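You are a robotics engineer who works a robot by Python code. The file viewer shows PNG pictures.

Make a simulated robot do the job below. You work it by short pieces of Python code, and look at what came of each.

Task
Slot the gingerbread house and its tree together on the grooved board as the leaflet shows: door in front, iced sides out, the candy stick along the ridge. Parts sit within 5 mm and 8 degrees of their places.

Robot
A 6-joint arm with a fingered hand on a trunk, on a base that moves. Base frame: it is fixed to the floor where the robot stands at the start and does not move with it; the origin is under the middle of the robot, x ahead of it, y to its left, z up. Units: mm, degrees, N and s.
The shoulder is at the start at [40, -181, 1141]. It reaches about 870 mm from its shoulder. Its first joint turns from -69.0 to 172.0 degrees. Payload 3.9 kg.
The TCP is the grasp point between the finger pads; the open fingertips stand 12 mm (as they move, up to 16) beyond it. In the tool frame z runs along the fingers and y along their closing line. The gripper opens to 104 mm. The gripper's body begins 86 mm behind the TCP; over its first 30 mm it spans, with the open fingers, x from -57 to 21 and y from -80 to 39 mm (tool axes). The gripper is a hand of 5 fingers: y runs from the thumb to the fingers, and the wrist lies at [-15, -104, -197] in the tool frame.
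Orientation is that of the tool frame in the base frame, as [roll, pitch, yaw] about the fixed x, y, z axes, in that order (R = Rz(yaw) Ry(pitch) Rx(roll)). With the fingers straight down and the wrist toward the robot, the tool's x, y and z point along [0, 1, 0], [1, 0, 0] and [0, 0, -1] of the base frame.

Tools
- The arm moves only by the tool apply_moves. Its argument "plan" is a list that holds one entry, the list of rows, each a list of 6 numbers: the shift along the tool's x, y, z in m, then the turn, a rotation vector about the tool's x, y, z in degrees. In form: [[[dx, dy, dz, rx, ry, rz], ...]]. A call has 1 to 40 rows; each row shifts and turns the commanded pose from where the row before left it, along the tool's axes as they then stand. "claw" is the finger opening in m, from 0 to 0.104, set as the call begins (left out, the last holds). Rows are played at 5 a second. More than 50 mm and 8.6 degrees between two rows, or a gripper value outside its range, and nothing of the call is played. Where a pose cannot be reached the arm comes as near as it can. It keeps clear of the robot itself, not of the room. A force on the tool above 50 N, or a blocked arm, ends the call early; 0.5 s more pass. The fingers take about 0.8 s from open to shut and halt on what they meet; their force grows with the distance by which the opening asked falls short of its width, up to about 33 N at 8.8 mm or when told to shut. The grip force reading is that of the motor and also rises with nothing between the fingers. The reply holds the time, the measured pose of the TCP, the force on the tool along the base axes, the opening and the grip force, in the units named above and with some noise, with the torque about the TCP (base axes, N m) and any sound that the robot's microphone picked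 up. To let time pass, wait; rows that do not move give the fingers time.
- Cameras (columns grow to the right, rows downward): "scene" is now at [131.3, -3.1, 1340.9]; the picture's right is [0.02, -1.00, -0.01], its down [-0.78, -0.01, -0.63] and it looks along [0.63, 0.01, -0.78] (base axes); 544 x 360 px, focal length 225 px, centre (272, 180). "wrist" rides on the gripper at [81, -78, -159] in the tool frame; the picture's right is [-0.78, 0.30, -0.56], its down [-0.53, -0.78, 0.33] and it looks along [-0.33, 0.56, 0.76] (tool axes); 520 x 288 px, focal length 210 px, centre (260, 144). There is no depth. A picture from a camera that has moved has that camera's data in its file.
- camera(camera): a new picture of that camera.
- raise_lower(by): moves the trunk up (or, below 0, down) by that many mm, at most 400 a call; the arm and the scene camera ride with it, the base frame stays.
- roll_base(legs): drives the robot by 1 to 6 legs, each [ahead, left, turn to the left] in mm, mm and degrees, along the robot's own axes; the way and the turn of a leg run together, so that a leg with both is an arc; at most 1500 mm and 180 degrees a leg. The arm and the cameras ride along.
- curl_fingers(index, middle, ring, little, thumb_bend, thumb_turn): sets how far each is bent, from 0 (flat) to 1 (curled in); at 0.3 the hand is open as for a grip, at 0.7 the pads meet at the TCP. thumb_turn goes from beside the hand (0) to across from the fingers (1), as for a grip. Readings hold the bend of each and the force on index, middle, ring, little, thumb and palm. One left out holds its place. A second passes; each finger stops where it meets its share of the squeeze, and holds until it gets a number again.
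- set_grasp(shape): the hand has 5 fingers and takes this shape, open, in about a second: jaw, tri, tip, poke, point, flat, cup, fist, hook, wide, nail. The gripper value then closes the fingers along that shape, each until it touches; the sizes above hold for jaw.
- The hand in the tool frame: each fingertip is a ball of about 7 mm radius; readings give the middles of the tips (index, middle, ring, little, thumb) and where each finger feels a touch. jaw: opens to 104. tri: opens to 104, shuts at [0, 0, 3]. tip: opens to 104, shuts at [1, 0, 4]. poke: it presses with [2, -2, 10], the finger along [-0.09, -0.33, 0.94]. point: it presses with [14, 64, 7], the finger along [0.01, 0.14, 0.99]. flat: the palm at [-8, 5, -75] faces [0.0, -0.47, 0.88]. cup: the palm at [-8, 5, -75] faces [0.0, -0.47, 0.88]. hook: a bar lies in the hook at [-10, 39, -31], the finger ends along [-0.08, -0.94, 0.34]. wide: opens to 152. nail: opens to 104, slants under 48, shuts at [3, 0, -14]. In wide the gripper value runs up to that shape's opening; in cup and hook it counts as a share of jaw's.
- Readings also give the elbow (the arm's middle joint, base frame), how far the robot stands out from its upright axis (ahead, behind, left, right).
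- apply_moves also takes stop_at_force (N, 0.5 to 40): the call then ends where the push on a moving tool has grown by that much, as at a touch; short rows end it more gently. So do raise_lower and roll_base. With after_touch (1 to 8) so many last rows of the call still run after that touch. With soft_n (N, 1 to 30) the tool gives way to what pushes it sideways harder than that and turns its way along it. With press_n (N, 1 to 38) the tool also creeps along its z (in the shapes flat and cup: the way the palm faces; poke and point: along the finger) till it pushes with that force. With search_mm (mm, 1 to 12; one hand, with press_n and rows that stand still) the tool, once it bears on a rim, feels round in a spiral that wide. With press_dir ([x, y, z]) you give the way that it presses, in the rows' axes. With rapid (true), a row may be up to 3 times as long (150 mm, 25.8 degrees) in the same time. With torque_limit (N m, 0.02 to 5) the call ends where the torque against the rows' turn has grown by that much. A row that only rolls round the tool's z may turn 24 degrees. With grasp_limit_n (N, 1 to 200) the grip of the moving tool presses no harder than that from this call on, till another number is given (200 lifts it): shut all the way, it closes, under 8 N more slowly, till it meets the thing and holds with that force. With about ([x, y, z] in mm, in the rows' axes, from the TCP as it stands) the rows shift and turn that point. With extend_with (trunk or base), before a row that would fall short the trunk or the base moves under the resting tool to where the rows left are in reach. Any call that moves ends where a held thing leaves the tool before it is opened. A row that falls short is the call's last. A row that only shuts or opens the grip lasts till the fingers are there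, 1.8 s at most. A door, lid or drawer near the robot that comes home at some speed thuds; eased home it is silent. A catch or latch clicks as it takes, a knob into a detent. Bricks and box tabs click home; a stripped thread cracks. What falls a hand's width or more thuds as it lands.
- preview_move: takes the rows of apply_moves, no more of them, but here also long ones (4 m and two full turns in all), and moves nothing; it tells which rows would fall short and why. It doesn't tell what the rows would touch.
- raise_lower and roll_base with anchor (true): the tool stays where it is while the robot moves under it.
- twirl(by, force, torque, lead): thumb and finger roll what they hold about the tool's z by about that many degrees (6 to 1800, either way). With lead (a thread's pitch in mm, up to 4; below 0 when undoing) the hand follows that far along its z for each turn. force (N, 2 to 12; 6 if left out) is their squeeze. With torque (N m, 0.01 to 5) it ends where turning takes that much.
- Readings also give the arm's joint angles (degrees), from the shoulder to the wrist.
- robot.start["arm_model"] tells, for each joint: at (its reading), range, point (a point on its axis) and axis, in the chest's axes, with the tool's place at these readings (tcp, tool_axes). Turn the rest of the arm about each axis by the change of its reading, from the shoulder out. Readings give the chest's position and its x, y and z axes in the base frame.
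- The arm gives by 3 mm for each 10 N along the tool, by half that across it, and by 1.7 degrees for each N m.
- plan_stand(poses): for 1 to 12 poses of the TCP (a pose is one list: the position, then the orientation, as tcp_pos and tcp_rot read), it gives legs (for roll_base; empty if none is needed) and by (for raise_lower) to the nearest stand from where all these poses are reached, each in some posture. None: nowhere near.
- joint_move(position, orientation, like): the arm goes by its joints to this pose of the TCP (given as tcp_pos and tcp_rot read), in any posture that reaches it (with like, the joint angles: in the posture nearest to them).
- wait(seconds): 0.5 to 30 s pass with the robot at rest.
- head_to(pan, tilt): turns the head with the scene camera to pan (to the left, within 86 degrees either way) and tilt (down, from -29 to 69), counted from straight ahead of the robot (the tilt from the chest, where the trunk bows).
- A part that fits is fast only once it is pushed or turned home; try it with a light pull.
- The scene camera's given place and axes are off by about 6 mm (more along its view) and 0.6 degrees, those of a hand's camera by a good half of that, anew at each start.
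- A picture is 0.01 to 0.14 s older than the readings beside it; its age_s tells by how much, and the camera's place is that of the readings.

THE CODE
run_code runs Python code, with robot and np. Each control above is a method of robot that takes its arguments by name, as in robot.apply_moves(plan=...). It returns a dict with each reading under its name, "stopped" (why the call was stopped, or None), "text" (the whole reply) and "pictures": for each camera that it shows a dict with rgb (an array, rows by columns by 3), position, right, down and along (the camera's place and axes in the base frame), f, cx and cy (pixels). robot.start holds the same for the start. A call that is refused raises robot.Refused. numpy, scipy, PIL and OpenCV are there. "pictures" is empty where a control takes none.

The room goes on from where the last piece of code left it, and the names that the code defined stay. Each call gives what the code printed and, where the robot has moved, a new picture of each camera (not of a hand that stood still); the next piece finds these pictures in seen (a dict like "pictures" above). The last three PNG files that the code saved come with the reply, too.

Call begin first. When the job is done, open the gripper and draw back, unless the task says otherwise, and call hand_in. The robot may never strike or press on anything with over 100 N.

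Request:
begin()

```text
The code runs in /workdir/runs/start0.
clock: 0.0
tcp_pos: [465.1, -356.7, 1064.5]
tcp_rot: [-179.9, 0.0, 90.0]
contact_force: [-0.5, 0.5, -0.9]
moment: [-0.01, 0.02, -0.01]
gripper_width: 103.6
grip_force: 0.2
shape: jaw
bend: [0.3, 0.3, 0.3, 0.3, 0.3, 0.97]
finger forces: [0.0, 0.0, 0.1, 0.1, 0.0, 0.0]
fingertips: [[6.3, 58.5, 3.3], [-11.4, 59.2, 4.4], [-28.0, 58.6, -0.5], [-42.4, 56.9, -18.8], [0.2, -59.1, 2.7]]
joint angles: [47.3, 49.8, 0.0, 126.6, 57.8, -116.0, 30.3]
elbow: [202.7, -435.9, 999.7]
trunk travel left (down, up): [-250.0, 208.0]
robot x, y, heading: [-3.6, 0.4, -0.2]
stands out: [541.0, 284.0, 284.0, 518.0]
chest position: [2.3, -3.8, 1144.5]
chest axes: [[0.9933, 0.0004, -0.1152], [0.0, 1.0, 0.0034], [0.1152, -0.0034, 0.9933]]
head pan, tilt: [1.0, 44.6]
at 0 s; pictures: scene, wrist
```

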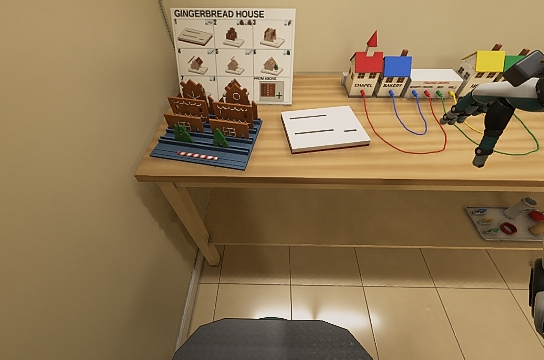

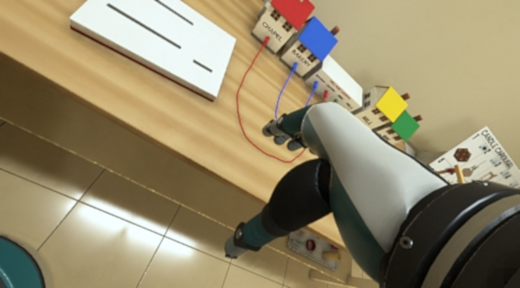

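```python
from PIL import Image
import cv2, json
print(robot.start.keys())
print(robot.start['arm_model'])
print(robot.start['text'])
p=robot.start['pictures']['scene']
print({k:v for k,v in p.items() if k!='rgb'})
def crop(p,box,s,name):
    im=Image.fromarray(p['rgb']).crop(box); im=im.resize((im.width*s,im.height*s),Image.BICUBIC); im.save(name)
crop(p,(140,0,310,110),7,'a.png')
crop(p,(130,60,390,190),5,'b.png')
```

```text
dict_keys(['stopped', 'text', 'clock', 'tcp_pos', 'tcp_rot', 'contact_force', 'moment', 'gripper_width', 'grip_force', 'shape', 'bend', 'finger forces', 'fingertips', 'joint angles', 'elbow', 'trunk travel left (down, up)', 'robot x, y, heading', 'stands out', 'chest position', 'chest axes', 'head pan, tilt', 'pictures', 'arm_model'])
{'at': [47.33, 49.83, 0.0, 126.62, 57.81, -115.98, 30.27], 'range': [[-66.0, 170.0], [-23.0, 147.0], [0.0, 0.0], [2.0, 144.0], [-164.0, 164.0], [-115.0, 115.0], [-172.0, 172.0]], 'point': [[38.2, -107.7, 1.3], [38.1, -177.4, 1.5], [85.3, -253.4, -41.5], [215.4, -430.7, -120.1], [264.1, -404.6, -35.0], [340.2, -363.3, 162.0], [378.1, -363.6, 122.2]], 'axis': [[-0.0004, -1.0, 0.0034], [-0.6767, -0.0022, -0.7362], [0.0, 0.0, 0.0], [-0.5628, -0.6431, 0.5193], [0.2601, 0.4585, 0.8498], [0.3642, -0.8616, 0.3535], [0.69, -0.0053, -0.7238]], 'slides': [False, False, False, False, False, False, False], 'tcp': [466.7, -349.6, -22.0], 'tool_axes': [[0.0008, 1.0, -0.0065], [0.9933, 0.0, 0.1155], [0.1155, -0.0066, -0.9933]]}
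clock: 0.0
tcp_pos: [465.1, -356.7, 1064.5]
tcp_rot: [-179.9, 0.0, 90.0]
contact_force: [-0.5, 0.5, -0.9]
moment: [-0.01, 0.02, -0.01]
gripper_width: 103.6
grip_force: 0.2
shape: jaw
bend: [0.3, 0.3, 0.3, 0.3, 0.3, 0.97]
finger forces: [0.0, 0.0, 0.1, 0.1, 0.0, 0.0]
fingertips: [[6.3, 58.5, 3.3], [-11.4, 59.2, 4.4], [-28.0, 58.6, -0.5], [-42.4, 56.9, -18.8], [0.2, -59.1, 2.7]]
joint angles: [47.3, 49.8, 0.0, 126.6, 57.8, -116.0, 30.3]
elbow: [202.7, -435.9, 999.7]
trunk travel left (down, up): [-250.0, 208.0]
robot x, y, heading: [-3.6, 0.4, -0.2]
stands out: [541.0, 284.0, 284.0, 518.0]
chest position: [2.3, -3.8, 1144.5]
chest axes: [[0.9933, 0.0004, -0.1152], [0.0, 1.0, 0.0034], [0.1152, -0.0034, 0.9933]]
head pan, tilt: [1.0, 44.6]
{'position': array([ 131.3,   -3.1, 1340.9]), 'right': array([ 0.0171, -0.9998, -0.0054]), 'down': array([-0.7798, -0.0099, -0.6259]), 'along': array([ 0.6257,  0.0149, -0.7799]), 'f': 225.3, 'cx': 272.0, 'cy': 180.0, 'age_s': 0.101}
at 0 s; pictures: a.png, b.png
```

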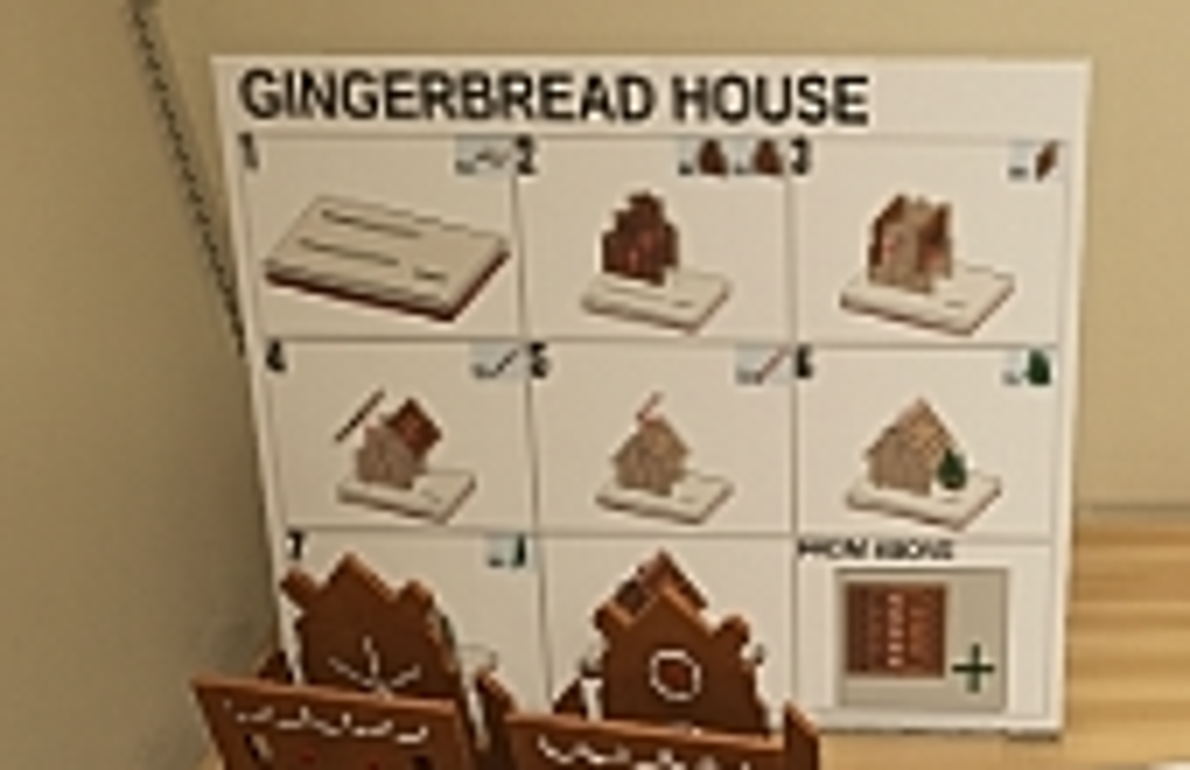

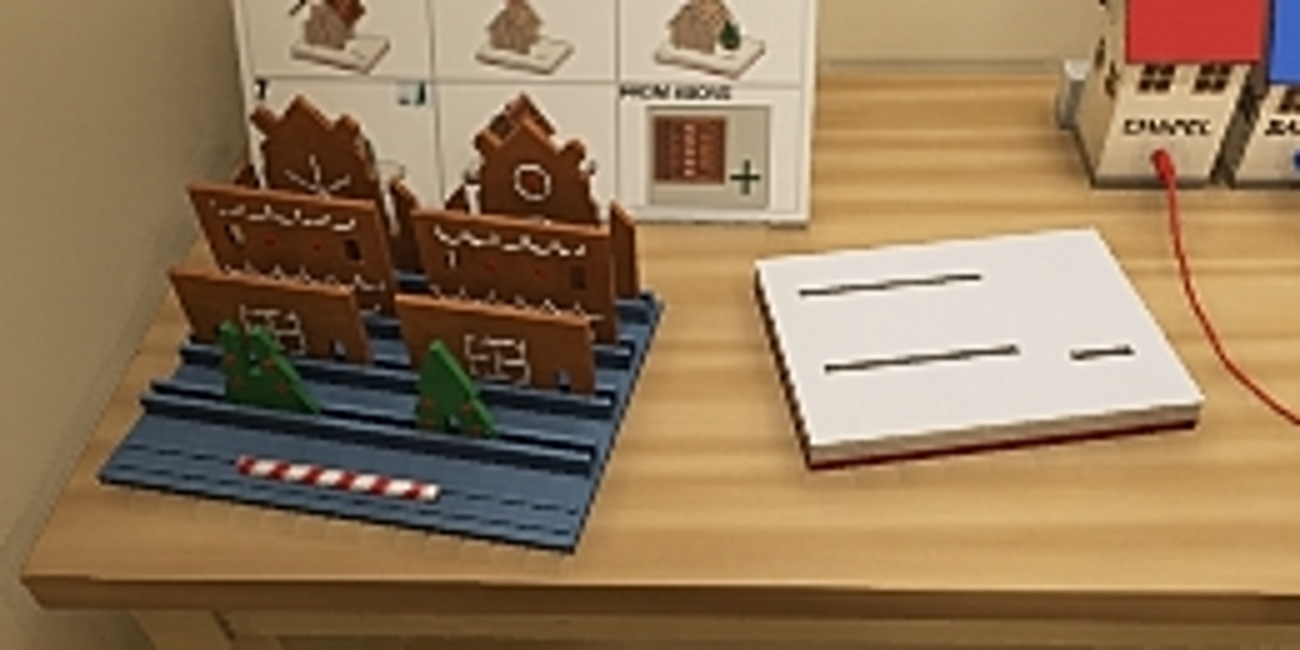

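```python
from scipy.spatial.transform import Rotation as Rot
np.set_printoptions(precision=1,suppress=True,linewidth=160)
def ray(p,u,v):
    d=np.array(p['along'])+np.array(p['right'])*(u-p['cx'])/p['f']+np.array(p['down'])*(v-p['cy'])/p['f']
    return np.array(p['position'],float),d/np.linalg.norm(d)
def onz(p,u,v,z):
    o,d=ray(p,u,v); return o+d*(z-o[2])/d[2]
def onplane(p,u,v,p0,n):
    o,d=ray(p,u,v); return o+d*np.dot(np.array(p0)-o,n)/np.dot(d,n)
def proj(p,X):
    X=np.array(X,float)-p['position']
    z=X@p['along']
    return np.stack([p['cx']+p['f']*(X@p['right'])/z,p['cy']+p['f']*(X@p['down'])/z],-1)
def tri(obs):
    A=np.zeros((3,3));b=np.zeros(3)
    for p,u,v in obs:
        o,d=ray(p,u,v); M=np.eye(3)-np.outer(d,d); A+=M;b+=M@o
    X=np.linalg.solve(A,b)
    return X,[np.round(proj(p,X)-[u,v],1) for p,u,v in obs]
S0=robot.start['pictures']['scene'];W0=robot.start['pictures']['wrist']
print(tri([(S0,292,149),(W0,69,19)]))
print(tri([(S0,370.5,140),(W0,215,97)]))
print(tri([(S0,349.5,106),(W0,236,38)]))
for uv in [(135,175),(300,179),(500,183),(150,156),(245,170),(263,119),(292,104),(300,73),(178,154),(218,158)]:
    print(uv,onz(S0,*uv,850))
for uv in [(176,355),(200,255),(213,266)]:
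    print(uv,onz(S0,*uv,0))
print({k:v for k,v in W0.items() if k!='rgb'})
```

```text
(array([628.2, -51.1, 874.9]), [array([-0.3, -0.9]), array([-0.2,  1.9])])
(array([ 674.7, -296.9,  871.6]), [array([-0.4, -0.8]), array([-0.2,  1.4])])
(array([ 847.4, -263.4,  884.3]), [array([-0.1, -2. ]), array([-1.3,  2.8])])
(135, 175) [538.5 397.9 850. ]
(300, 179) [529.7 -72.1 850. ]
(500, 183) [ 522.6 -619.7  850. ]
(150, 156) [614.7 382.1 850. ]
(245, 170) [561.3  85.2 850. ]
(263, 119) [803.9  43.2 850. ]
(292, 104) [899.  -63.9 850. ]
(300, 73) [1145.1 -109.4  850. ]
(178, 154) [624.4 298.4 850. ]
(218, 158) [608.7 171.7 850. ]
(176, 355) [144.8 456.6   0. ]
(200, 255) [621.5 447.    0. ]
(213, 266) [557.7 356.6   0. ]
{'position': array([ 387.1, -274.8, 1225.5]), 'right': array([ 0.3, -0.8,  0.6]), 'down': array([-0.8, -0.5, -0.3]), 'along': array([ 0.6, -0.3, -0.8]), 'f': 210.1, 'cx': 260.0, 'cy': 144.0, 'age_s': 0.093}
at 0 s; pictures: none, as the robot has not moved
```

```python
r=robot.head_to(pan=35,tilt=62)
print(r['text'])
p=robot.camera(camera='scene')['pictures']['scene']
crop(p,(0,0,544,360),2,'a.png')
S1=p
```

```text
clock: 1.4
tcp_pos: [465.4, -356.7, 1064.5]
tcp_rot: [-179.9, -0.1, 90.0]
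contact_force: [-0.3, 0.4, -0.4]
moment: [0.01, 0.02, -0.01]
gripper_width: 103.6
grip_force: 0.0
shape: jaw
bend: [0.3, 0.3, 0.3, 0.3, 0.3, 0.97]
finger forces: [0.1, 0.0, 0.0, 0.1, 0.0, 0.0]
fingertips: [[6.3, 58.5, 3.3], [-11.4, 59.2, 4.4], [-28.0, 58.6, -0.5], [-42.4, 56.9, -18.8], [0.2, -59.1, 2.7]]
joint angles: [47.4, 49.7, 0.0, 126.5, 57.8, -116.1, 30.2]
elbow: [203.5, -432.6, 997.5]
trunk travel left (down, up): [-250.0, 208.0]
robot x, y, heading: [-3.6, 0.4, -0.2]
stands out: [541.0, 284.0, 284.0, 517.0]
chest position: [2.3, -3.8, 1144.5]
chest axes: [[0.9933, 0.0004, -0.1152], [0.0, 1.0, 0.0034], [0.1152, -0.0034, 0.9933]]
head pan, tilt: [35.1, 62.0]
at 1 s; pictures: scene, wrist, a.png
```

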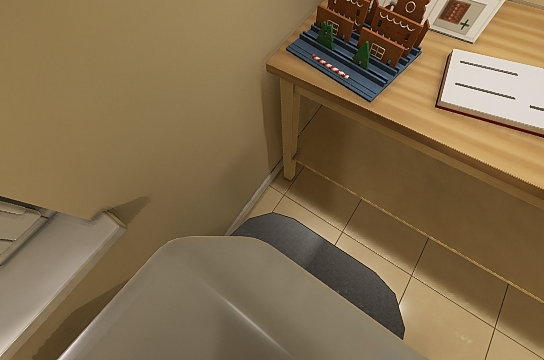

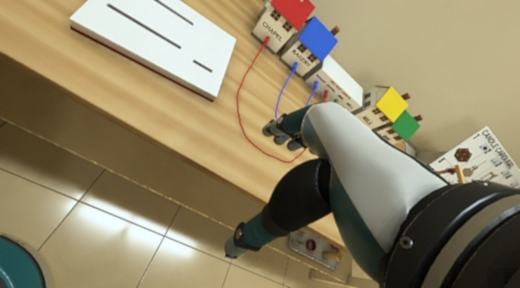

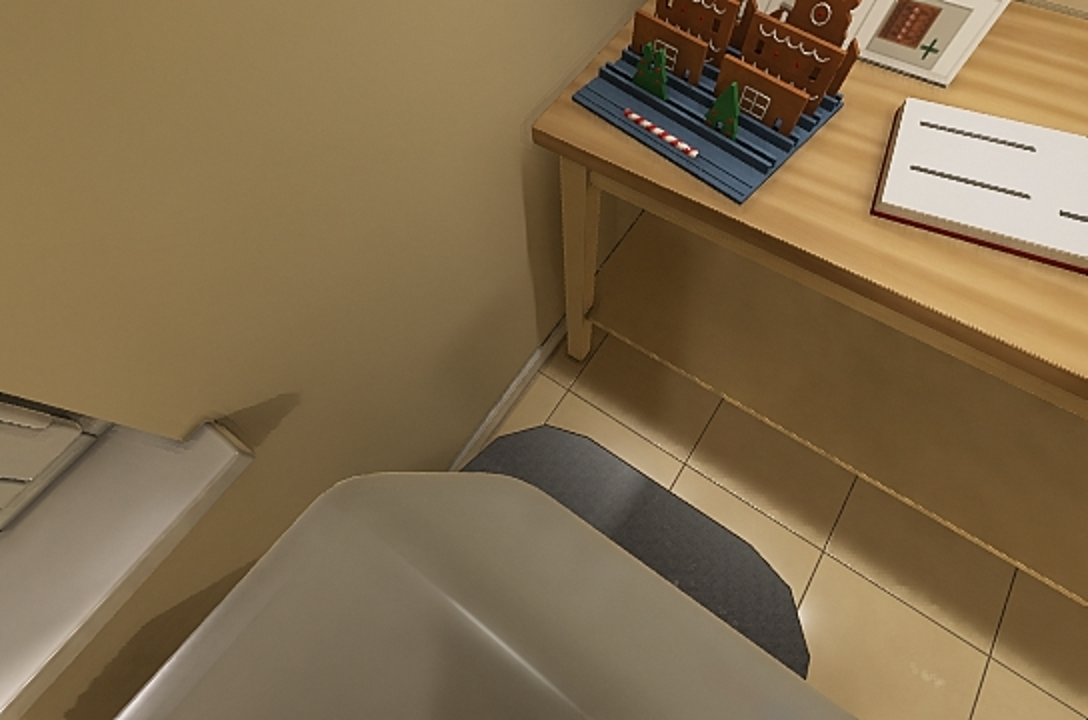

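```python
for uv in [(270,180),(290,179),(400,232)]:
    print(onz(S1,*uv,0))
robot.head_to(pan=0,tilt=45)
r=robot.roll_base(legs=[[170,70,0]])
print(r['text'])
p=robot.camera(camera='scene')['pictures']['scene'];S2=p
crop(p,(130,0,400,200),4,'a.png')
```

```text
[491.6 435.9   0. ]
[567.1 333.4   0. ]
[ 634.1 -355.4    0. ]
clock: 5.3
tcp_pos: [633.9, -287.7, 1065.6]
tcp_rot: [-179.9, -0.1, 89.9]
contact_force: [0.0, 0.1, -0.3]
moment: [-0.02, 0.01, 0.01]
gripper_width: 103.6
grip_force: 0.0
shape: jaw
bend: [0.3, 0.3, 0.3, 0.3, 0.3, 0.97]
finger forces: [0.0, 0.0, 0.0, 0.1, 0.0, 0.0]
fingertips: [[6.3, 58.5, 3.3], [-11.4, 59.2, 4.4], [-28.0, 58.6, -0.5], [-42.4, 56.9, -18.8], [0.2, -59.1, 2.7]]
joint angles: [47.4, 49.8, 0.0, 126.5, 57.8, -116.0, 30.2]
elbow: [372.1, -367.4, 999.7]
trunk travel left (down, up): [-250.0, 208.0]
robot x, y, heading: [167.3, 68.1, -0.3]
stands out: [541.0, 317.0, 284.0, 517.0]
chest position: [171.5, 65.6, 1144.8]
chest axes: [[0.9934, -0.0014, -0.115], [0.0019, 1.0, 0.0036], [0.1149, -0.0038, 0.9934]]
head pan, tilt: [-0.1, 45.0]
at 5 s; pictures: scene, wrist, a.png
```

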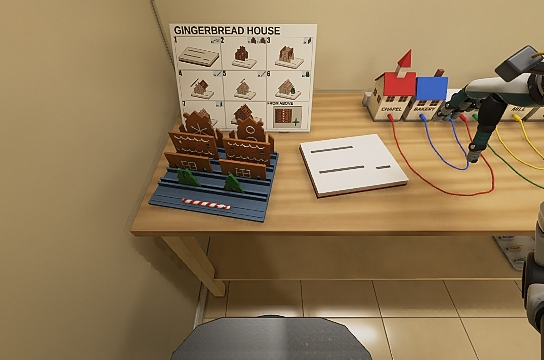

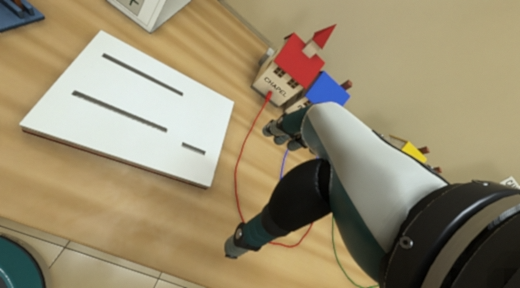

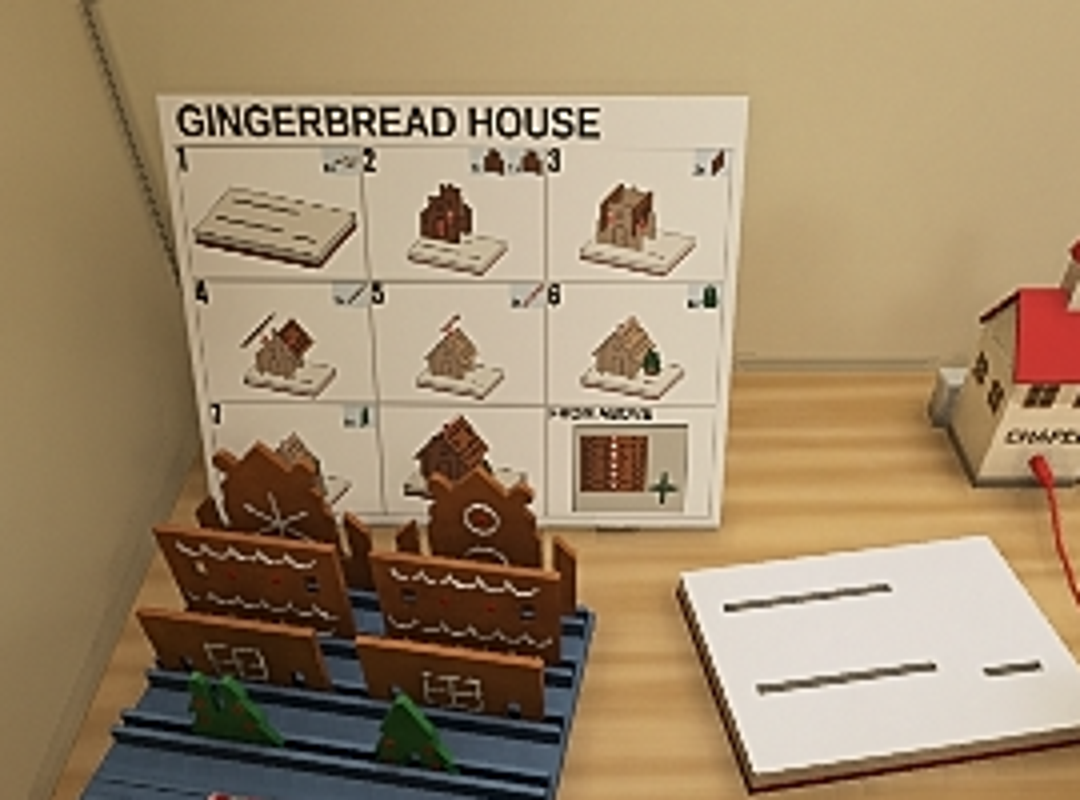

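```python
print('leaf TL',tri([(S0,170.3,8.2),(S2,169.3,24)]))
print('leaf TR',tri([(S0,295.7,8.7),(S2,317,24.3)]))
print('leaf BR',tri([(S0,291.5,104),(S2,310,131.5)]))
print('gable1 top',tri([(S0,190,79.3),(S2,193.5,110.5)]))
print('gable2 top',tri([(S0,235.3,83.7),(S2,249.3,116.3)]))
print('board FL',tri([(S0,292,149),(S2,318.2,193.8)]))
st={}
def upd(r):
    for k,v in r.items():
        if k not in('pictures',): st[k]=v
    return r
upd(r)
def RT(rpy): return Rot.from_euler('xyz',rpy,degrees=True).as_matrix()
def rpy(R): return Rot.from_matrix(R).as_euler('xyz',degrees=True)
def Rz(a): return Rot.from_euler('z',a,degrees=True).as_matrix()
def Rx(a): return Rot.from_euler('x',a,degrees=True).as_matrix()
def Ry(a): return Rot.from_euler('y',a,degrees=True).as_matrix()
R0=np.array([[0,1,0],[1,0,0],[0,0,-1.]]).T
def cur(): return np.array(st['tcp_pos'],float),RT(st['tcp_rot'])
def rows_between(p0,Ra,p1,Rb,step=30,astep=6):
    rv=Rot.from_matrix(Ra.T@Rb).as_rotvec(degrees=True)
    n=int(max(1,np.ceil(np.linalg.norm(p1-p0)/step),np.ceil(np.linalg.norm(rv)/astep)))
    rows=[];R=Ra.copy()
    for i in range(n):
        d=R.T@(p1-p0)/n/1000
        rows.append([float(x) for x in d]+[float(x) for x in rv/n])
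        R=R@Rot.from_rotvec(rv/n,degrees=True).as_matrix()
    return rows
def brief(r):
    print('t',r['clock'],'pos',r['tcp_pos'],'rot',r['tcp_rot'],'F',r['contact_force'],'M',r['moment'],'w',r['gripper_width'],'gf',r['grip_force'],'ff',r['finger forces'],'stop',r['stopped'])
    for l in r['text'].split('\n'):
        k=l.split(':')[0]
        if k not in ('clock','tcp_pos','tcp_rot','contact_force','moment','gripper_width','grip_force','shape','bend','finger forces','fingertips','joint angles','elbow','trunk travel left (down, up)','robot x, y, heading','stands out','chest position','chest axes','head pan, tilt'): print('   >',l)
def go(p1,Rb=None,step=30,astep=6,quiet=False,**kw):
    p0,Ra=cur()
    if Rb is None: Rb=Ra
    rows=rows_between(p0,Ra,np.array(p1,float),Rb,step,astep)
    for i in range(0,len(rows),40):
        r=upd(robot.apply_moves(plan=[rows[i:i+40]],**kw))
        if r['stopped']: break
    if not quiet or r['stopped']: brief(r)
    return r
def prev(p1,Rb):
    p0,Ra=cur()
    rows=rows_between(p0,Ra,np.array(p1,float),Rb,45,8)
    r=robot.preview_move(plan=[rows[:40]])
    print(r['text']); return r
def cam(n):
    return robot.camera(camera=n)['pictures'][n]
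pc,Rc=cur()
W=cam('wrist')
CAMP=Rc.T@(W['position']-pc); CAMR=Rc.T@np.array([W['right'],W['down'],W['along']]).T
print(CAMP,np.round(CAMR,3).tolist())
```

```text
leaf TL (array([1053.8,  357.3, 1112.5]), [array([0., 0.]), array([ 0., -0.])])
leaf TR (array([1043.1,  -64.9, 1113.2]), [array([-0.,  0.]), array([ 0., -0.])])
leaf BR (array([883.8, -60.6, 859.5]), [array([-0. ,  0.1]), array([ 0.1, -0.1])])
gable1 top (array([814.9, 269.5, 988.8]), [array([-0.6,  0.1]), array([ 0.7, -0.1])])
gable2 top (array([785.7, 121.8, 990.7]), [array([-0.1,  0.1]), array([ 0.1, -0.1])])
board FL (array([625.6, -51.6, 873.4]), [array([-0.1,  0.1]), array([ 0.1, -0.1])])
[  80.4  -77.7 -158. ] [[-0.777, -0.534, -0.334], [0.296, -0.777, 0.556], [-0.556, 0.333, 0.762]]
at 5 s; pictures: none, as the robot has not moved
```

```python
def tool_for_cam(c,target,roll=0):
    a=np.array(target,float)-c; a/=np.linalg.norm(a)
    rr=np.cross(a,[0,0,1.]); rr/=np.linalg.norm(rr); d=np.cross(a,rr)
    C=np.array([rr,d,a]).T@Rz(roll)
    R=C@CAMR.T
    R=Rot.from_matrix(R).as_matrix()
    return np.array(c,float)-R@CAMP,R
for roll in (0,-30):
    p1,R1=tool_for_cam(np.array([745,130,1160.]),[975,100,1000],roll)
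    print(p1,rpy(R1),np.round(R1,2))
    for t in st['fingertips']: 
        X=p1+R1@np.array(t); print(X,(X-[884,0,860])@[-0.84,0,0.54])
    prev(p1,R1)
```

```text
[ 880.9  114.7 1022.9] [155.4 -39.   80.5] [[ 0.1  0.8  0.5]
 [ 0.8 -0.4  0.5]
 [ 0.6  0.3 -0.7]]
[ 933.3   97.2 1043.5] 57.737627847598205
[ 932.1   83.9 1031.9] 52.3737383691656
[ 927.    69.  1024.7] 52.807720339148375
[ 914.4   49.6 1028. ] 65.15467908734563
[ 831.9  140.4 1002. ] 120.46869870262717
would fall short: row 1, 2, 3, 4, 5, 10, 11 (row 1: joint 5 at its end (1 is at the shoulder); short by 34.0 mm and 3.0 degrees; no clear posture reaches the last pose from here; it does with the base -71.0 mm ahead and 71.0 to the left; it does with the tool turned by [10.0, 4.0, 10.0] degrees about the base axes; with extend_with the robot looks for a place from which the rows are in reach)
fingertips at the last pose, as now bent (base frame): [[933.0, 98.0, 1044.0], [932.0, 85.0, 1033.0], [928.0, 70.0, 1025.0], [915.0, 50.0, 1029.0], [832.0, 141.0, 1003.0]]
[ 880.5   96.7 1025.8] [158.2 -14.5  96.5] [[-0.1  0.9  0.3]
 [ 1.   0.   0.3]
 [ 0.2  0.4 -0.9]]
[ 935.6  104.3 1045.5] 56.869296003388186
[ 938.5   87.6 1040.3] 51.589728678875126
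[ 938.1   70.3 1040.4] 51.96809961366752
[ 931.8   51.4 1052.6] 63.861985648344344
[ 826.3   96.9 1002.2] 125.225450865616
would fall short: row 1, 2, 3, 4, 5, 6, 7, 8 (row 1: joint 5 at its end (1 is at the shoulder); short by 33.0 mm and 1.0 degrees; no clear posture reaches the last pose from here; it does with the base 0.0 mm ahead and 100.0 to the left; it does with the tool turned by [9.0, 10.0, 6.0] degrees about the base axes; with extend_with the robot looks for a place from which the rows are in reach)
fingertips at the last pose, as now bent (base frame): [[935.0, 105.0, 1046.0], [938.0, 89.0, 1042.0], [939.0, 72.0, 1041.0], [932.0, 52.0, 1054.0], [826.0, 98.0, 1004.0]]
at 5 s; pictures: scene, wrist
```

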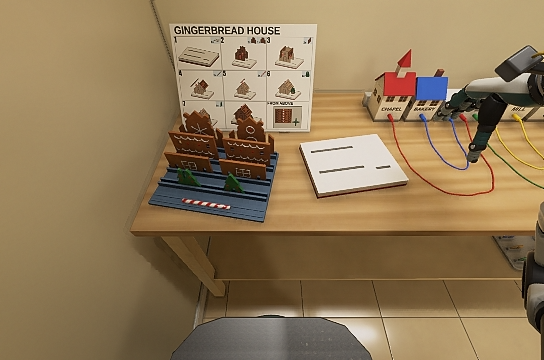

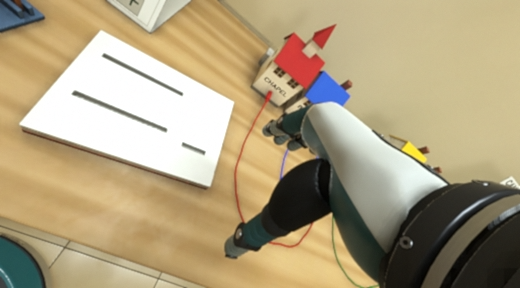

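```python
from scipy.optimize import least_squares
AM=robot.start['arm_model']
JI=[0,1,3,4,5,6]
Q0=np.array(AM['at'])[JI];PT=np.array(AM['point'])[JI];AX=np.array(AM['axis'])[JI];RG=np.array(AM['range'])[JI]
AX=AX/np.linalg.norm(AX,axis=1)[:,None]
T0=np.array(AM['tcp']);TA=Rot.from_matrix(np.array(AM['tool_axes']).T).as_matrix()
def rodr(a,th):
    K=np.array([[0,-a[2],a[1]],[a[2],0,-a[0]],[-a[1],a[0],0]]);return np.eye(3)+np.sin(th)*K+(1-np.cos(th))*K@K
def chest(): return np.array(st['chest position'],float),Rot.from_matrix(np.array(st['chest axes']).T).as_matrix()
def fk(q,ch=None,full=False):
    cp,cR=ch if ch is not None else chest()
    R=cR.copy();t=cp.copy();pts=[];axs=[]
    for i in range(6):
        pts.append(R@PT[i]+t);axs.append(R@AX[i])
        Ri=rodr(AX[i],np.radians(q[i]-Q0[i]))
        t=t+R@(PT[i]-Ri@PT[i]);R=R@Ri
    if full: return R@T0+t,R@TA,np.array(pts),np.array(axs)
    return R@T0+t,R@TA
def qnow(): return np.array(st['joint angles'])[JI]
def ik(p,R,q0=None,ch=None,lim=True):
    q=(qnow() if q0 is None else np.array(q0,float)).copy()
    for it in range(60):
        pp,RR,pts,axs=fk(q,ch,True)
        e=np.r_[p-pp,200*Rot.from_matrix(R@RR.T).as_rotvec()]
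        if np.linalg.norm(e)<0.05: break
        J=np.array([np.r_[np.cross(axs[i],pp-pts[i]),200*axs[i]] for i in range(6)]).T
        dq=np.degrees(np.linalg.solve(J.T@J+100*np.eye(6),J.T@e))
        m=np.abs(dq).max()
        if m>20:dq*=20/m
        q+=dq
        if lim:q=np.clip(q,RG[:,0],RG[:,1])
    return q,np.linalg.norm(e)
def ikall(p,R,ch=None,n=30):
    rs=np.random.RandomState(0);out=[]
    for i in range(n):
        q,e=ik(np.array(p,float),R,qnow() if i==0 else rs.uniform(RG[:,0],RG[:,1]),ch)
        if e<1 and not any(np.abs(q-o).max()<3 for o in out): out.append(q)
    return out
print(fk(qnow()),st['tcp_pos'],st['chest position'],st['trunk travel left (down, up)'])
print(fk(qnow(),full=True)[2])
for p in [(634,-288,1065),(780,270,980),(780,120,980),(650,150,920),(690,-130,1000),(780,-130,1000)]:
    for yaw in (-90,-45,0,45,90):
        q,e=ik(np.array(p,float),Rz(yaw)@R0,lim=False)
        print(p,yaw,q,round(e,1))
```

```text
(array([ 632.2, -284.9, 1068.2]), array([[ 0.,  1.,  0.],
       [ 1., -0., -0.],
       [-0.,  0., -1.]])) [633.9, -287.7, 1065.6] [171.5, 65.6, 1144.8] [-250.0, 208.0]
[[ 209.4  -42.2 1141.3]
 [ 209.2 -111.9 1141.3]
 [ 371.1 -364.8  999.3]
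 [ 429.4 -339.3 1078.3]
 [ 527.7 -299.2 1265.5]
 [ 560.8 -299.4 1221.6]]
(634, -288, 1065) -90 [  62.6    6.7   96.4  -51.3 -135.6   41.5] 0.0
(634, -288, 1065) -45 [  57.5   15.1  115.7  -16.  -135.6   21. ] 0.0
(634, -288, 1065) 0 [  46.5   50.8  126.    58.3 -114.4   30. ] 0.0
(634, -288, 1065) 45 [  50.2   58.   111.3   89.7 -105.3  -10. ] 0.0
(634, -288, 1065) 90 [  64.9   43.3   90.6   99.  -132.8  -44.9] 0.0
(780, 270, 980) -90 [  93.7  -43.8    6.4  -27.2 -113.6  135.3] 94.5
(780, 270, 980) -45 [ 99.9 -45.8  -5.4 -33.8 -89.5  95.6] 36.0
(780, 270, 980) 0 [ 68.1 -48.   45.2 -42.9 -82.3  31.8] 0.0
(780, 270, 980) 45 [ 69.1 -41.2  54.5  -9.8 -86.  -15.7] 0.0
(780, 270, 980) 90 [ 97.  -30.   11.7  31.8 -82.1 -58.4] 4.3
(780, 120, 980) -90 [ 103.1  -35.7  -10.2  -26.  -106.   123.9] 17.6
(780, 120, 980) -45 [  64.4  -40.8   54.1  -58.1 -100.3   58.7] 0.0
(780, 120, 980) 0 [ 56.7 -40.   75.9 -38.7 -92.2   8.9] 0.0
(780, 120, 980) 45 [  61.3  -29.1   79.2   -1.2 -103.2  -26.4] 0.0
(780, 120, 980) 90 [  74.   -19.3   58.9   30.3 -112.3  -57.4] 0.0
(650, 150, 920) -90 [  49.   -52.1   55.7  -75.8 -120.6  101.5] 0.0
(650, 150, 920) -45 [ 23.1 -68.1  80.7 -95.4 -80.3  52.9] 0.0
(650, 150, 920) 0 [ 16.9 -75.5  97.9 -71.8 -65.6  -8.5] 0.0
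(650, 150, 920) 45 [  33.8  -54.2  103.8  -29.6 -101.4  -45.8] 0.0
(650, 150, 920) 90 [  46.2  -37.2   95.1    7.6 -125.7  -62.8] 0.0
(690, -130, 1000) -90 [  58.   -19.2   83.5  -65.  -126.1   60.5] 0.0
(690, -130, 1000) -45 [  51.5  -20.1  103.9  -50.  -114.5   20.2] 0.0
(690, -130, 1000) 0 [  50.4   -7.5  116.5   -8.8 -123.    -4. ] 0.0
(690, -130, 1000) 45 [  51.2   13.   115.1   47.1 -123.6  -12.7] 0.0
(690, -130, 1000) 90 [  59.8   15.8   96.8   72.9 -132.2  -42.7] 0.0
(780, -130, 1000) -90 [  70.6  -15.    56.9  -51.  -120.1   76.5] 0.0
(780, -130, 1000) -45 [  60.4  -14.7   82.6  -40.4 -107.7   32.1] 0.0
(780, -130, 1000) 0 [  58.1   -5.1   95.5   -5.2 -110.    -0.6] 0.0
(780, -130, 1000) 45 [  62.2    7.5   89.8   35.4 -114.7  -26.3] 0.0
(780, -130, 1000) 90 [  75.3    8.9   62.9   51.4 -125.2  -65.1] 0.0
at 5 s; pictures: none, as the robot has not moved
```

```python
X=onplane(S1,104,211,[0,450,0],[0,1,0]);print('sill at wall',X, onz(S1,125,228,X[2]))
for uv in [(232,235),(248,218),(274,213),(293,218),(375,272),(395,293),(404,330)]:
    print(uv,onz(S1,*uv,300))
r=upd(robot.raise_lower(by=200));print(r['text'])
```

```text
sill at wall [-31.6 450.  849.4] [-29.2 378.2 849.4]
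(232, 235) [ 87.1 333.8 300. ]
(248, 218) [190.  320.4 300. ]
(274, 213) [276.8 233.7 300. ]
(293, 218) [306.1 148.2 300. ]
(375, 272) [ 305.2 -249.8  300. ]
(395, 293) [ 278.7 -345.8  300. ]
(404, 330) [ 181.7 -422.4  300. ]
clock: 8.2
tcp_pos: [614.2, -288.9, 1308.5]
tcp_rot: [174.5, 0.0, 90.1]
contact_force: [0.4, 0.8, -0.3]
moment: [0.01, -0.03, 0.05]
gripper_width: 103.6
grip_force: 0.0
shape: jaw
bend: [0.3, 0.3, 0.3, 0.3, 0.3, 0.97]
finger forces: [0.1, 0.0, 0.0, 0.1, 0.1, 0.1]
fingertips: [[6.3, 58.5, 3.3], [-11.4, 59.2, 4.4], [-28.0, 58.6, -0.5], [-42.4, 56.9, -18.8], [0.2, -59.1, 2.7]]
joint angles: [46.0, 48.6, 0.0, 125.7, 56.2, -115.8, 28.8]
elbow: [357.8, -359.5, 1217.2]
trunk travel left (down, up): [-450.0, 8.0]
robot x, y, heading: [167.3, 68.0, -0.3]
stands out: [518.0, 317.0, 284.0, 513.0]
chest position: [141.7, 65.1, 1347.1]
chest axes: [[1.0, -0.0019, -0.001], [0.0019, 1.0, 0.0036], [0.001, -0.0036, 1.0]]
head pan, tilt: [-0.1, 45.0]
the hand was carried 20.0 mm aside
at 8 s; pictures: scene, wrist
```

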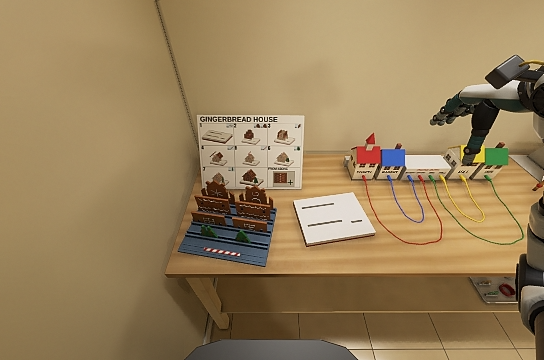

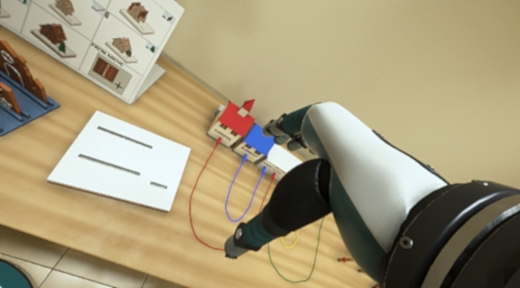

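```python
def chest_at(x,y,h,z=1347.1):
    # linear model in trunk height
    s=(1347.1-z)/202.3
    off=np.array([-25.6+29.8*s,-2.9,0])
    return np.array([x,y,z])+Rz(h)@off, Rz(h)@Rx(0.2)@Ry(6.6*s)
def margin(q): return np.min(np.minimum(q-RG[:,0],RG[:,1]-q))
poses=[((800,270,970),-10),((780,120,970),-10),((690,290,920),-10),((660,140,920),-10),((610,230,865),-10),((690,-130,1000),10),((790,-110,1000),10),((740,-70,960),-80),((755,-170,960),100),((720,-260,960),100),((720,-260,960),-80)]
for stand in [(167,68,0),(190,100,0),(190,90,20),(190,90,35),(190,90,50)]:
  for z in (1347,1250):
    ch=chest_at(*stand,z);out=[]
    for p,yaw in poses:
        q,e=ik(np.array(p,float),Rz(yaw)@R0,q0=[40,0,80,0,-80,0],ch=ch,lim=False)
        out.append(round(margin(q)) if e<1 else -99)
    print(stand,z,out)
```

```text
(167, 68, 0) 1347 [-99, -10, -23, -23, -27, 21, 19, 2, -99, -99, 22]
(167, 68, 0) 1250 [-18, -15, -32, -35, -44, 8, 18, 0, -2, -7, 9]
(190, 100, 0) 1347 [-15, -10, -26, -24, -29, 24, 23, 4, 14, 11, 21]
(190, 100, 0) 1250 [-21, -15, -37, -38, -53, 6, 17, 2, -6, -9, 7]
(190, 90, 20) 1347 [-2, 8, -13, -8, -17, 17, 35, 6, 12, 15, 7]
(190, 90, 20) 1250 [-6, 5, -21, -17, -32, -99, 23, -7, 9, 17, -8]
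(190, 90, 35) 1347 [11, 26, -2, 8, -6, -99, -99, -6, 42, -99, -99]
(190, 90, 35) 1250 [9, 11, -7, 3, -17, -99, -99, -22, -99, -99, -99]
(190, 90, 50) 1347 [26, 20, 13, 26, 7, -99, -99, 9, -99, -99, -99]
(190, 90, 50) 1250 [11, 4, 11, 7, 1, -99, -99, -99, -99, -99, -99]
at 8 s; pictures: none, as the robot has not moved
```

```python
for z in (100,200,300):
    print(z,[ (onz(W0,*uv,z)[:2].round(),round(np.linalg.norm(onz(W0,*uv,z)[:2]))) for uv in [(0,235),(20,242),(38,260),(47,285)]])
p1=np.array([560,-230,1150.]);R1=Rz(0)@Ry(12)@R0
print(ik(p1,R1,lim=False))
r=upd(robot.head_to(pan=-10,tilt=68))
```

```text
100 [(array([280.,   4.]), 280), (array([279., -55.]), 285), (array([ 248., -134.]), 282), (array([ 191., -206.]), 281)]
200 [(array([290., -20.]), 291), (array([289., -74.]), 298), (array([ 260., -147.]), 299), (array([ 208., -212.]), 298)]
300 [(array([299., -45.]), 303), (array([298., -94.]), 313), (array([ 272., -159.]), 316), (array([ 226., -218.]), 314)]
(array([  24.7,   33. ,  134. ,   42.1, -125.4,   27.6]), np.float64(0.008108982780171156))
at 10 s; pictures: scene, wrist
```

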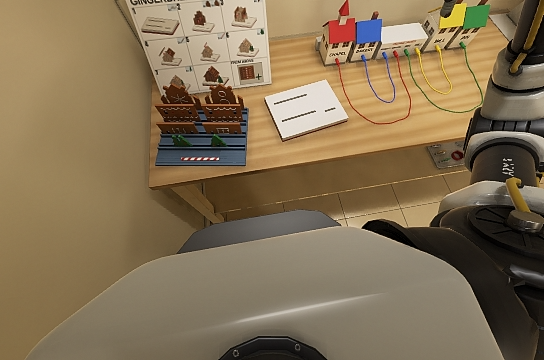

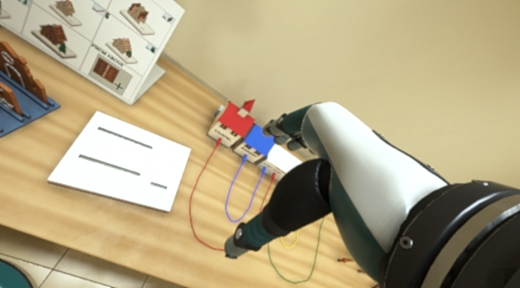

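```python
r=upd(robot.roll_base(legs=[[20,10,0],[0,0,40]]));print(r['text'])
r=upd(robot.head_to(pan=-35,tilt=45))
for c,t,roll in [((745,150,1180),(975,100,1000),-10),((745,200,1180),(975,130,1000),-20)]:
    p1,R1=tool_for_cam(np.array(c,float),t,roll)
    print(p1,rpy(R1),ik(p1,R1,lim=False))
    for t in st['fingertips']: 
        X=p1+R1@np.array(t); print(X,(X-[884,0,860])@[-0.84,0,0.54])
    prev(p1,R1)
```

```text
clock: 12.4
tcp_pos: [760.4, 94.0, 1308.6]
tcp_rot: [174.6, -0.1, 130.6]
contact_force: [0.4, -1.0, -0.4]
moment: [0.0, 0.01, 0.02]
gripper_width: 103.6
grip_force: 0.0
shape: jaw
bend: [0.3, 0.3, 0.3, 0.3, 0.3, 0.97]
finger forces: [0.0, 0.1, 0.1, 0.1, 0.0, 0.0]
fingertips: [[6.3, 58.5, 3.3], [-11.4, 59.2, 4.4], [-28.0, 58.6, -0.5], [-42.4, 56.9, -18.8], [0.2, -59.1, 2.7]]
joint angles: [46.2, 48.6, 0.0, 125.8, 56.3, -115.9, 28.9]
elbow: [611.6, -127.2, 1216.9]
trunk travel left (down, up): [-451.0, 7.0]
robot x, y, heading: [187.6, 82.1, 40.2]
stands out: [517.0, 321.0, 284.0, 513.0]
chest position: [171.3, 56.7, 1348.3]
chest axes: [[0.7622, 0.6474, -0.0008], [-0.6474, 0.7622, 0.0035], [0.0029, -0.0021, 1.0]]
head pan, tilt: [-10.1, 67.9]
[ 871.2  118.7 1036.5] [158.7 -30.9  79.6] (array([  8.2,  20.3, 101.2, -18.2, -58.1,  77.5]), np.float64(0.0013967188033178726))
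[ 925.2  104.8 1055.3] 70.8198482009843
[ 923.6   90.1 1045.6] 66.93675187541776
[ 918.3   74.3 1040.8] 68.78568520079713
[ 906.5   55.3 1047.5] 82.36413731166304
[ 820.2  140.8 1016.1] 137.860278058077
every row is in reach
fingertips at the last pose, as now bent (base frame): [[925.0, 105.0, 1059.0], [923.0, 91.0, 1050.0], [919.0, 75.0, 1044.0], [906.0, 55.0, 1051.0], [820.0, 141.0, 1020.0]]
[ 868.5  152.2 1038.8] [158.8 -22.9  80.9] (array([ 15.1,  12.4,  97.5, -23.8, -62.9,  65.7]), np.float64(0.049890239283644076))
[ 923.4  142.2 1057.8] 73.77120447036457
[ 921.9  126.2 1050.3] 70.9219925255017
[ 916.9  109.8 1047.8] 73.78605238179253
[ 905.7   91.7 1057.4] 88.34966976930353
[ 816.5  170.1 1016.9] 141.38389198473996
every row is in reach
fingertips at the last pose, as now bent (base frame): [[923.0, 143.0, 1061.0], [922.0, 127.0, 1054.0], [917.0, 111.0, 1051.0], [906.0, 92.0, 1061.0], [816.0, 170.0, 1020.0]]
at 14 s; pictures: scene, wrist
```

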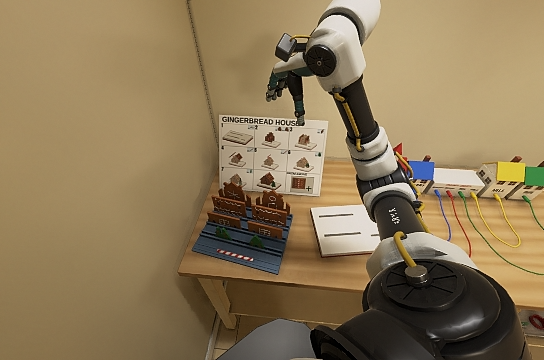

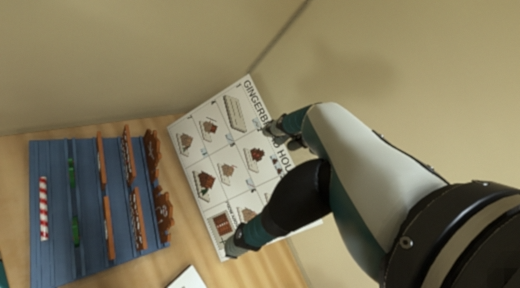

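```python
def rect(p,o,ex,ey,w,h,s,interp=cv2.INTER_CUBIC):
    # image of the plane through o, ex to the right, ey downward; w,h in mm; s px per mm
    uu,vv=np.meshgrid((np.arange(int(w*s))+0.5)/s,(np.arange(int(h*s))+0.5)/s)
    X=np.array(o,float)+uu[...,None]*np.array(ex,float)+vv[...,None]*np.array(ey,float)
    uv=proj(p,X)-0.5
    return cv2.remap(p['rgb'],uv[...,0].astype(np.float32),uv[...,1].astype(np.float32),interp)
def save(a,n): Image.fromarray(a).save(n)
LTL=np.array([1053.8,357.3,1112.5]);LTR=np.array([1043.1,-64.9,1113.2]);LBR=np.array([883.8,-60.6,859.5])
lex=(LTR-LTL)/np.linalg.norm(LTR-LTL);ley=(LBR-LTR)/np.linalg.norm(LBR-LTR)
p1,R1=tool_for_cam(np.array([790,150,1200.]),[975,10,1030],-10)
print(p1,rpy(R1),ik(p1,R1,lim=False))
for t in st['fingertips']: 
    X=p1+R1@np.array(t); print(X,(X-[884,0,860])@[-0.84,0,0.54])
rr=prev(p1,R1)
if 'every row' in rr['text']:
    go(p1+[-30,0,50],R1,claw=0.03); go(p1,R1)
    robot.wait(seconds=0.5)
    W1=cam('wrist'); save(rect(W1,LTL,lex,ley,420,300,3),'a.png')
```

```text
[ 893.7   66.9 1059.2] [157.4 -30.8  55.4] (array([ 15.2,  17.5,  94.3, -36.2, -73.3,  92.8]), np.float64(0.04738596637370224))
[ 936.6   31.7 1079.1] 74.17173466737138
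[ 929.    18.9 1069.4] 75.24891935136118
[ 917.7    6.8 1064.6] 82.1738739760865
[ 898.9   -5.4 1071.2] 101.53284992972112
[ 857.   108.  1037.6] 118.57210259120433
every row is in reach
fingertips at the last pose, as now bent (base frame): [[936.0, 32.0, 1083.0], [929.0, 20.0, 1074.0], [918.0, 7.0, 1068.0], [898.0, -5.0, 1075.0], [857.0, 108.0, 1041.0]]
t 17.7 pos [862.7, 66.9, 1112.2] rot [157.2, -30.7, 55.7] F [-0.2, -1.0, 0.2] M [0.0, -0.01, -0.04] w 30.0 gf 0.1 ff [0.0, 0.1, 0.0, 0.1, 0.0, 0.0] stop None
   > joints allow a turn about the tool's z of: [50.0, -100.0]
t 18.7 pos [894.2, 67.9, 1059.1] rot [157.7, -31.0, 55.0] F [0.5, -0.2, 0.4] M [-0.01, 0.03, 0.01] w 30.0 gf 0.1 ff [0.0, 0.0, 0.0, 0.0, 0.0, 0.0] stop None
   > joints allow a turn about the tool's z of: [80.0, -210.0]
at 19 s; pictures: scene, wrist, a.png
```

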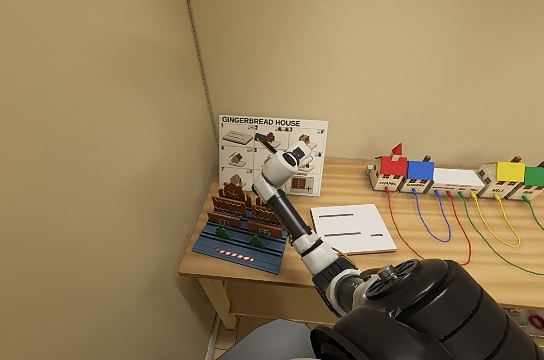

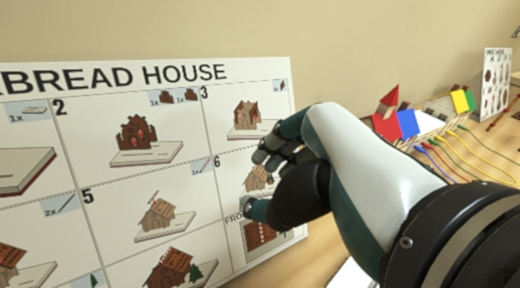

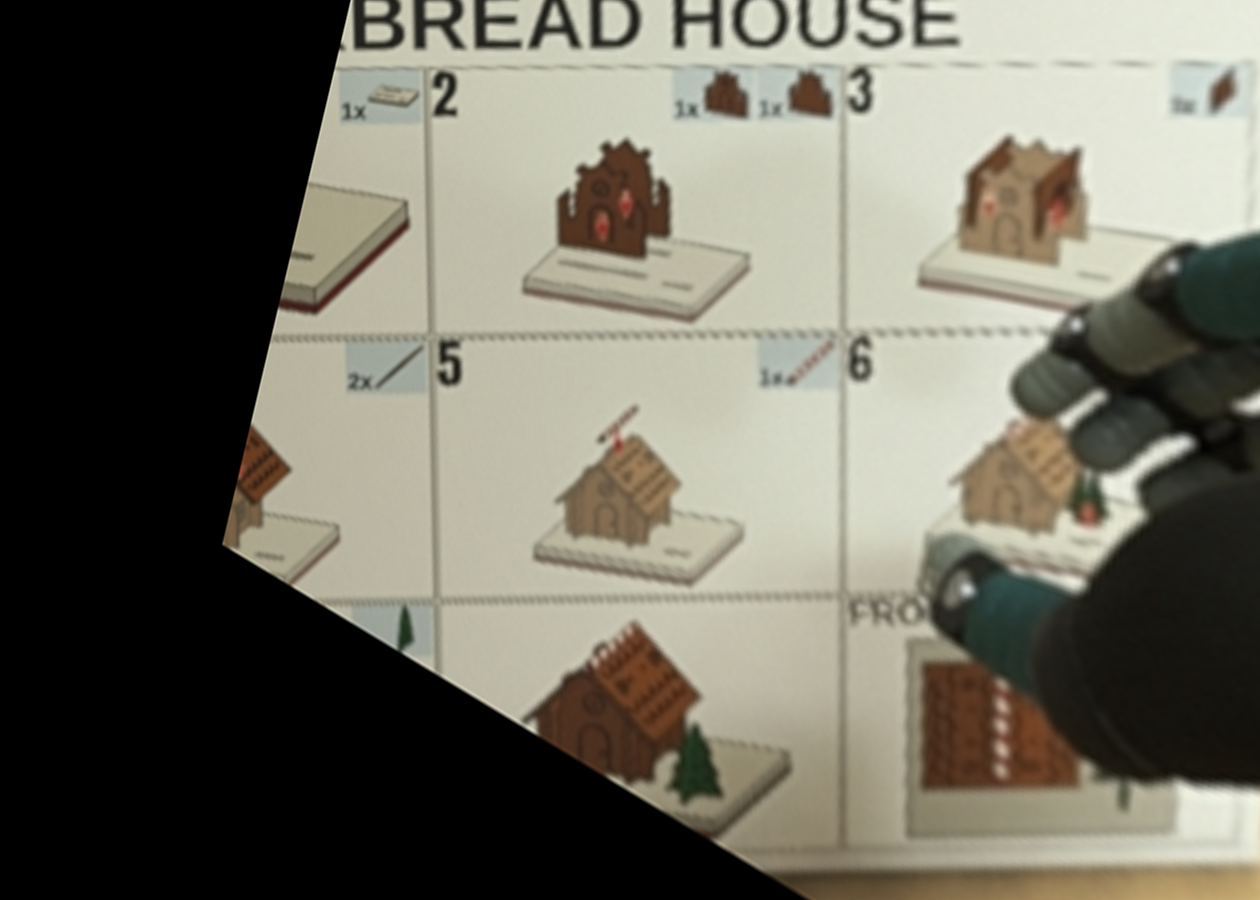

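```python
pa=p1+[0,-130,-15]; pb=p1+[-5,150,0]
print(ik(pa,R1,lim=False),ik(pb,R1,lim=False))
go(pa,R1);robot.wait(seconds=0.5)
W2=cam('wrist'); save(rect(W2,LTL+lex*210,lex,ley,210,300,4),'a.png')
go(pb,R1);robot.wait(seconds=0.5)
W3=cam('wrist'); save(rect(W3,LTL,lex,ley,280,300,4),'b.png')
```

```text
(array([ -7. ,  45.7, 102.8, -16.5, -70.6, 112.5]), np.float64(0.00032983138983745495)) (array([ 30.9,  -1.7,  73.2, -56.7, -69.6,  96.7]), np.float64(0.021481735794540855))
t 21.5 pos [893.1, -61.9, 1045.4] rot [157.3, -30.8, 55.3] F [0.4, 0.4, -0.3] M [-0.01, -0.02, -0.01] w 30.0 gf 0.0 ff [0.1, 0.0, 0.0, 0.0, 0.1, 0.1] stop None
   > joints allow a turn about the tool's z of: [90.0, -40.0]
t 25.2 pos [888.7, 217.1, 1057.1] rot [157.0, -30.8, 55.8] F [0.3, 0.1, -0.1] M [0.0, 0.0, 0.01] w 30.0 gf 0.2 ff [0.0, 0.0, 0.1, 0.0, 0.1, 0.1] stop None
   > joints allow a turn about the tool's z of: [90.0, -250.0]
at 26 s; pictures: scene, wrist, a.png, b.png
```

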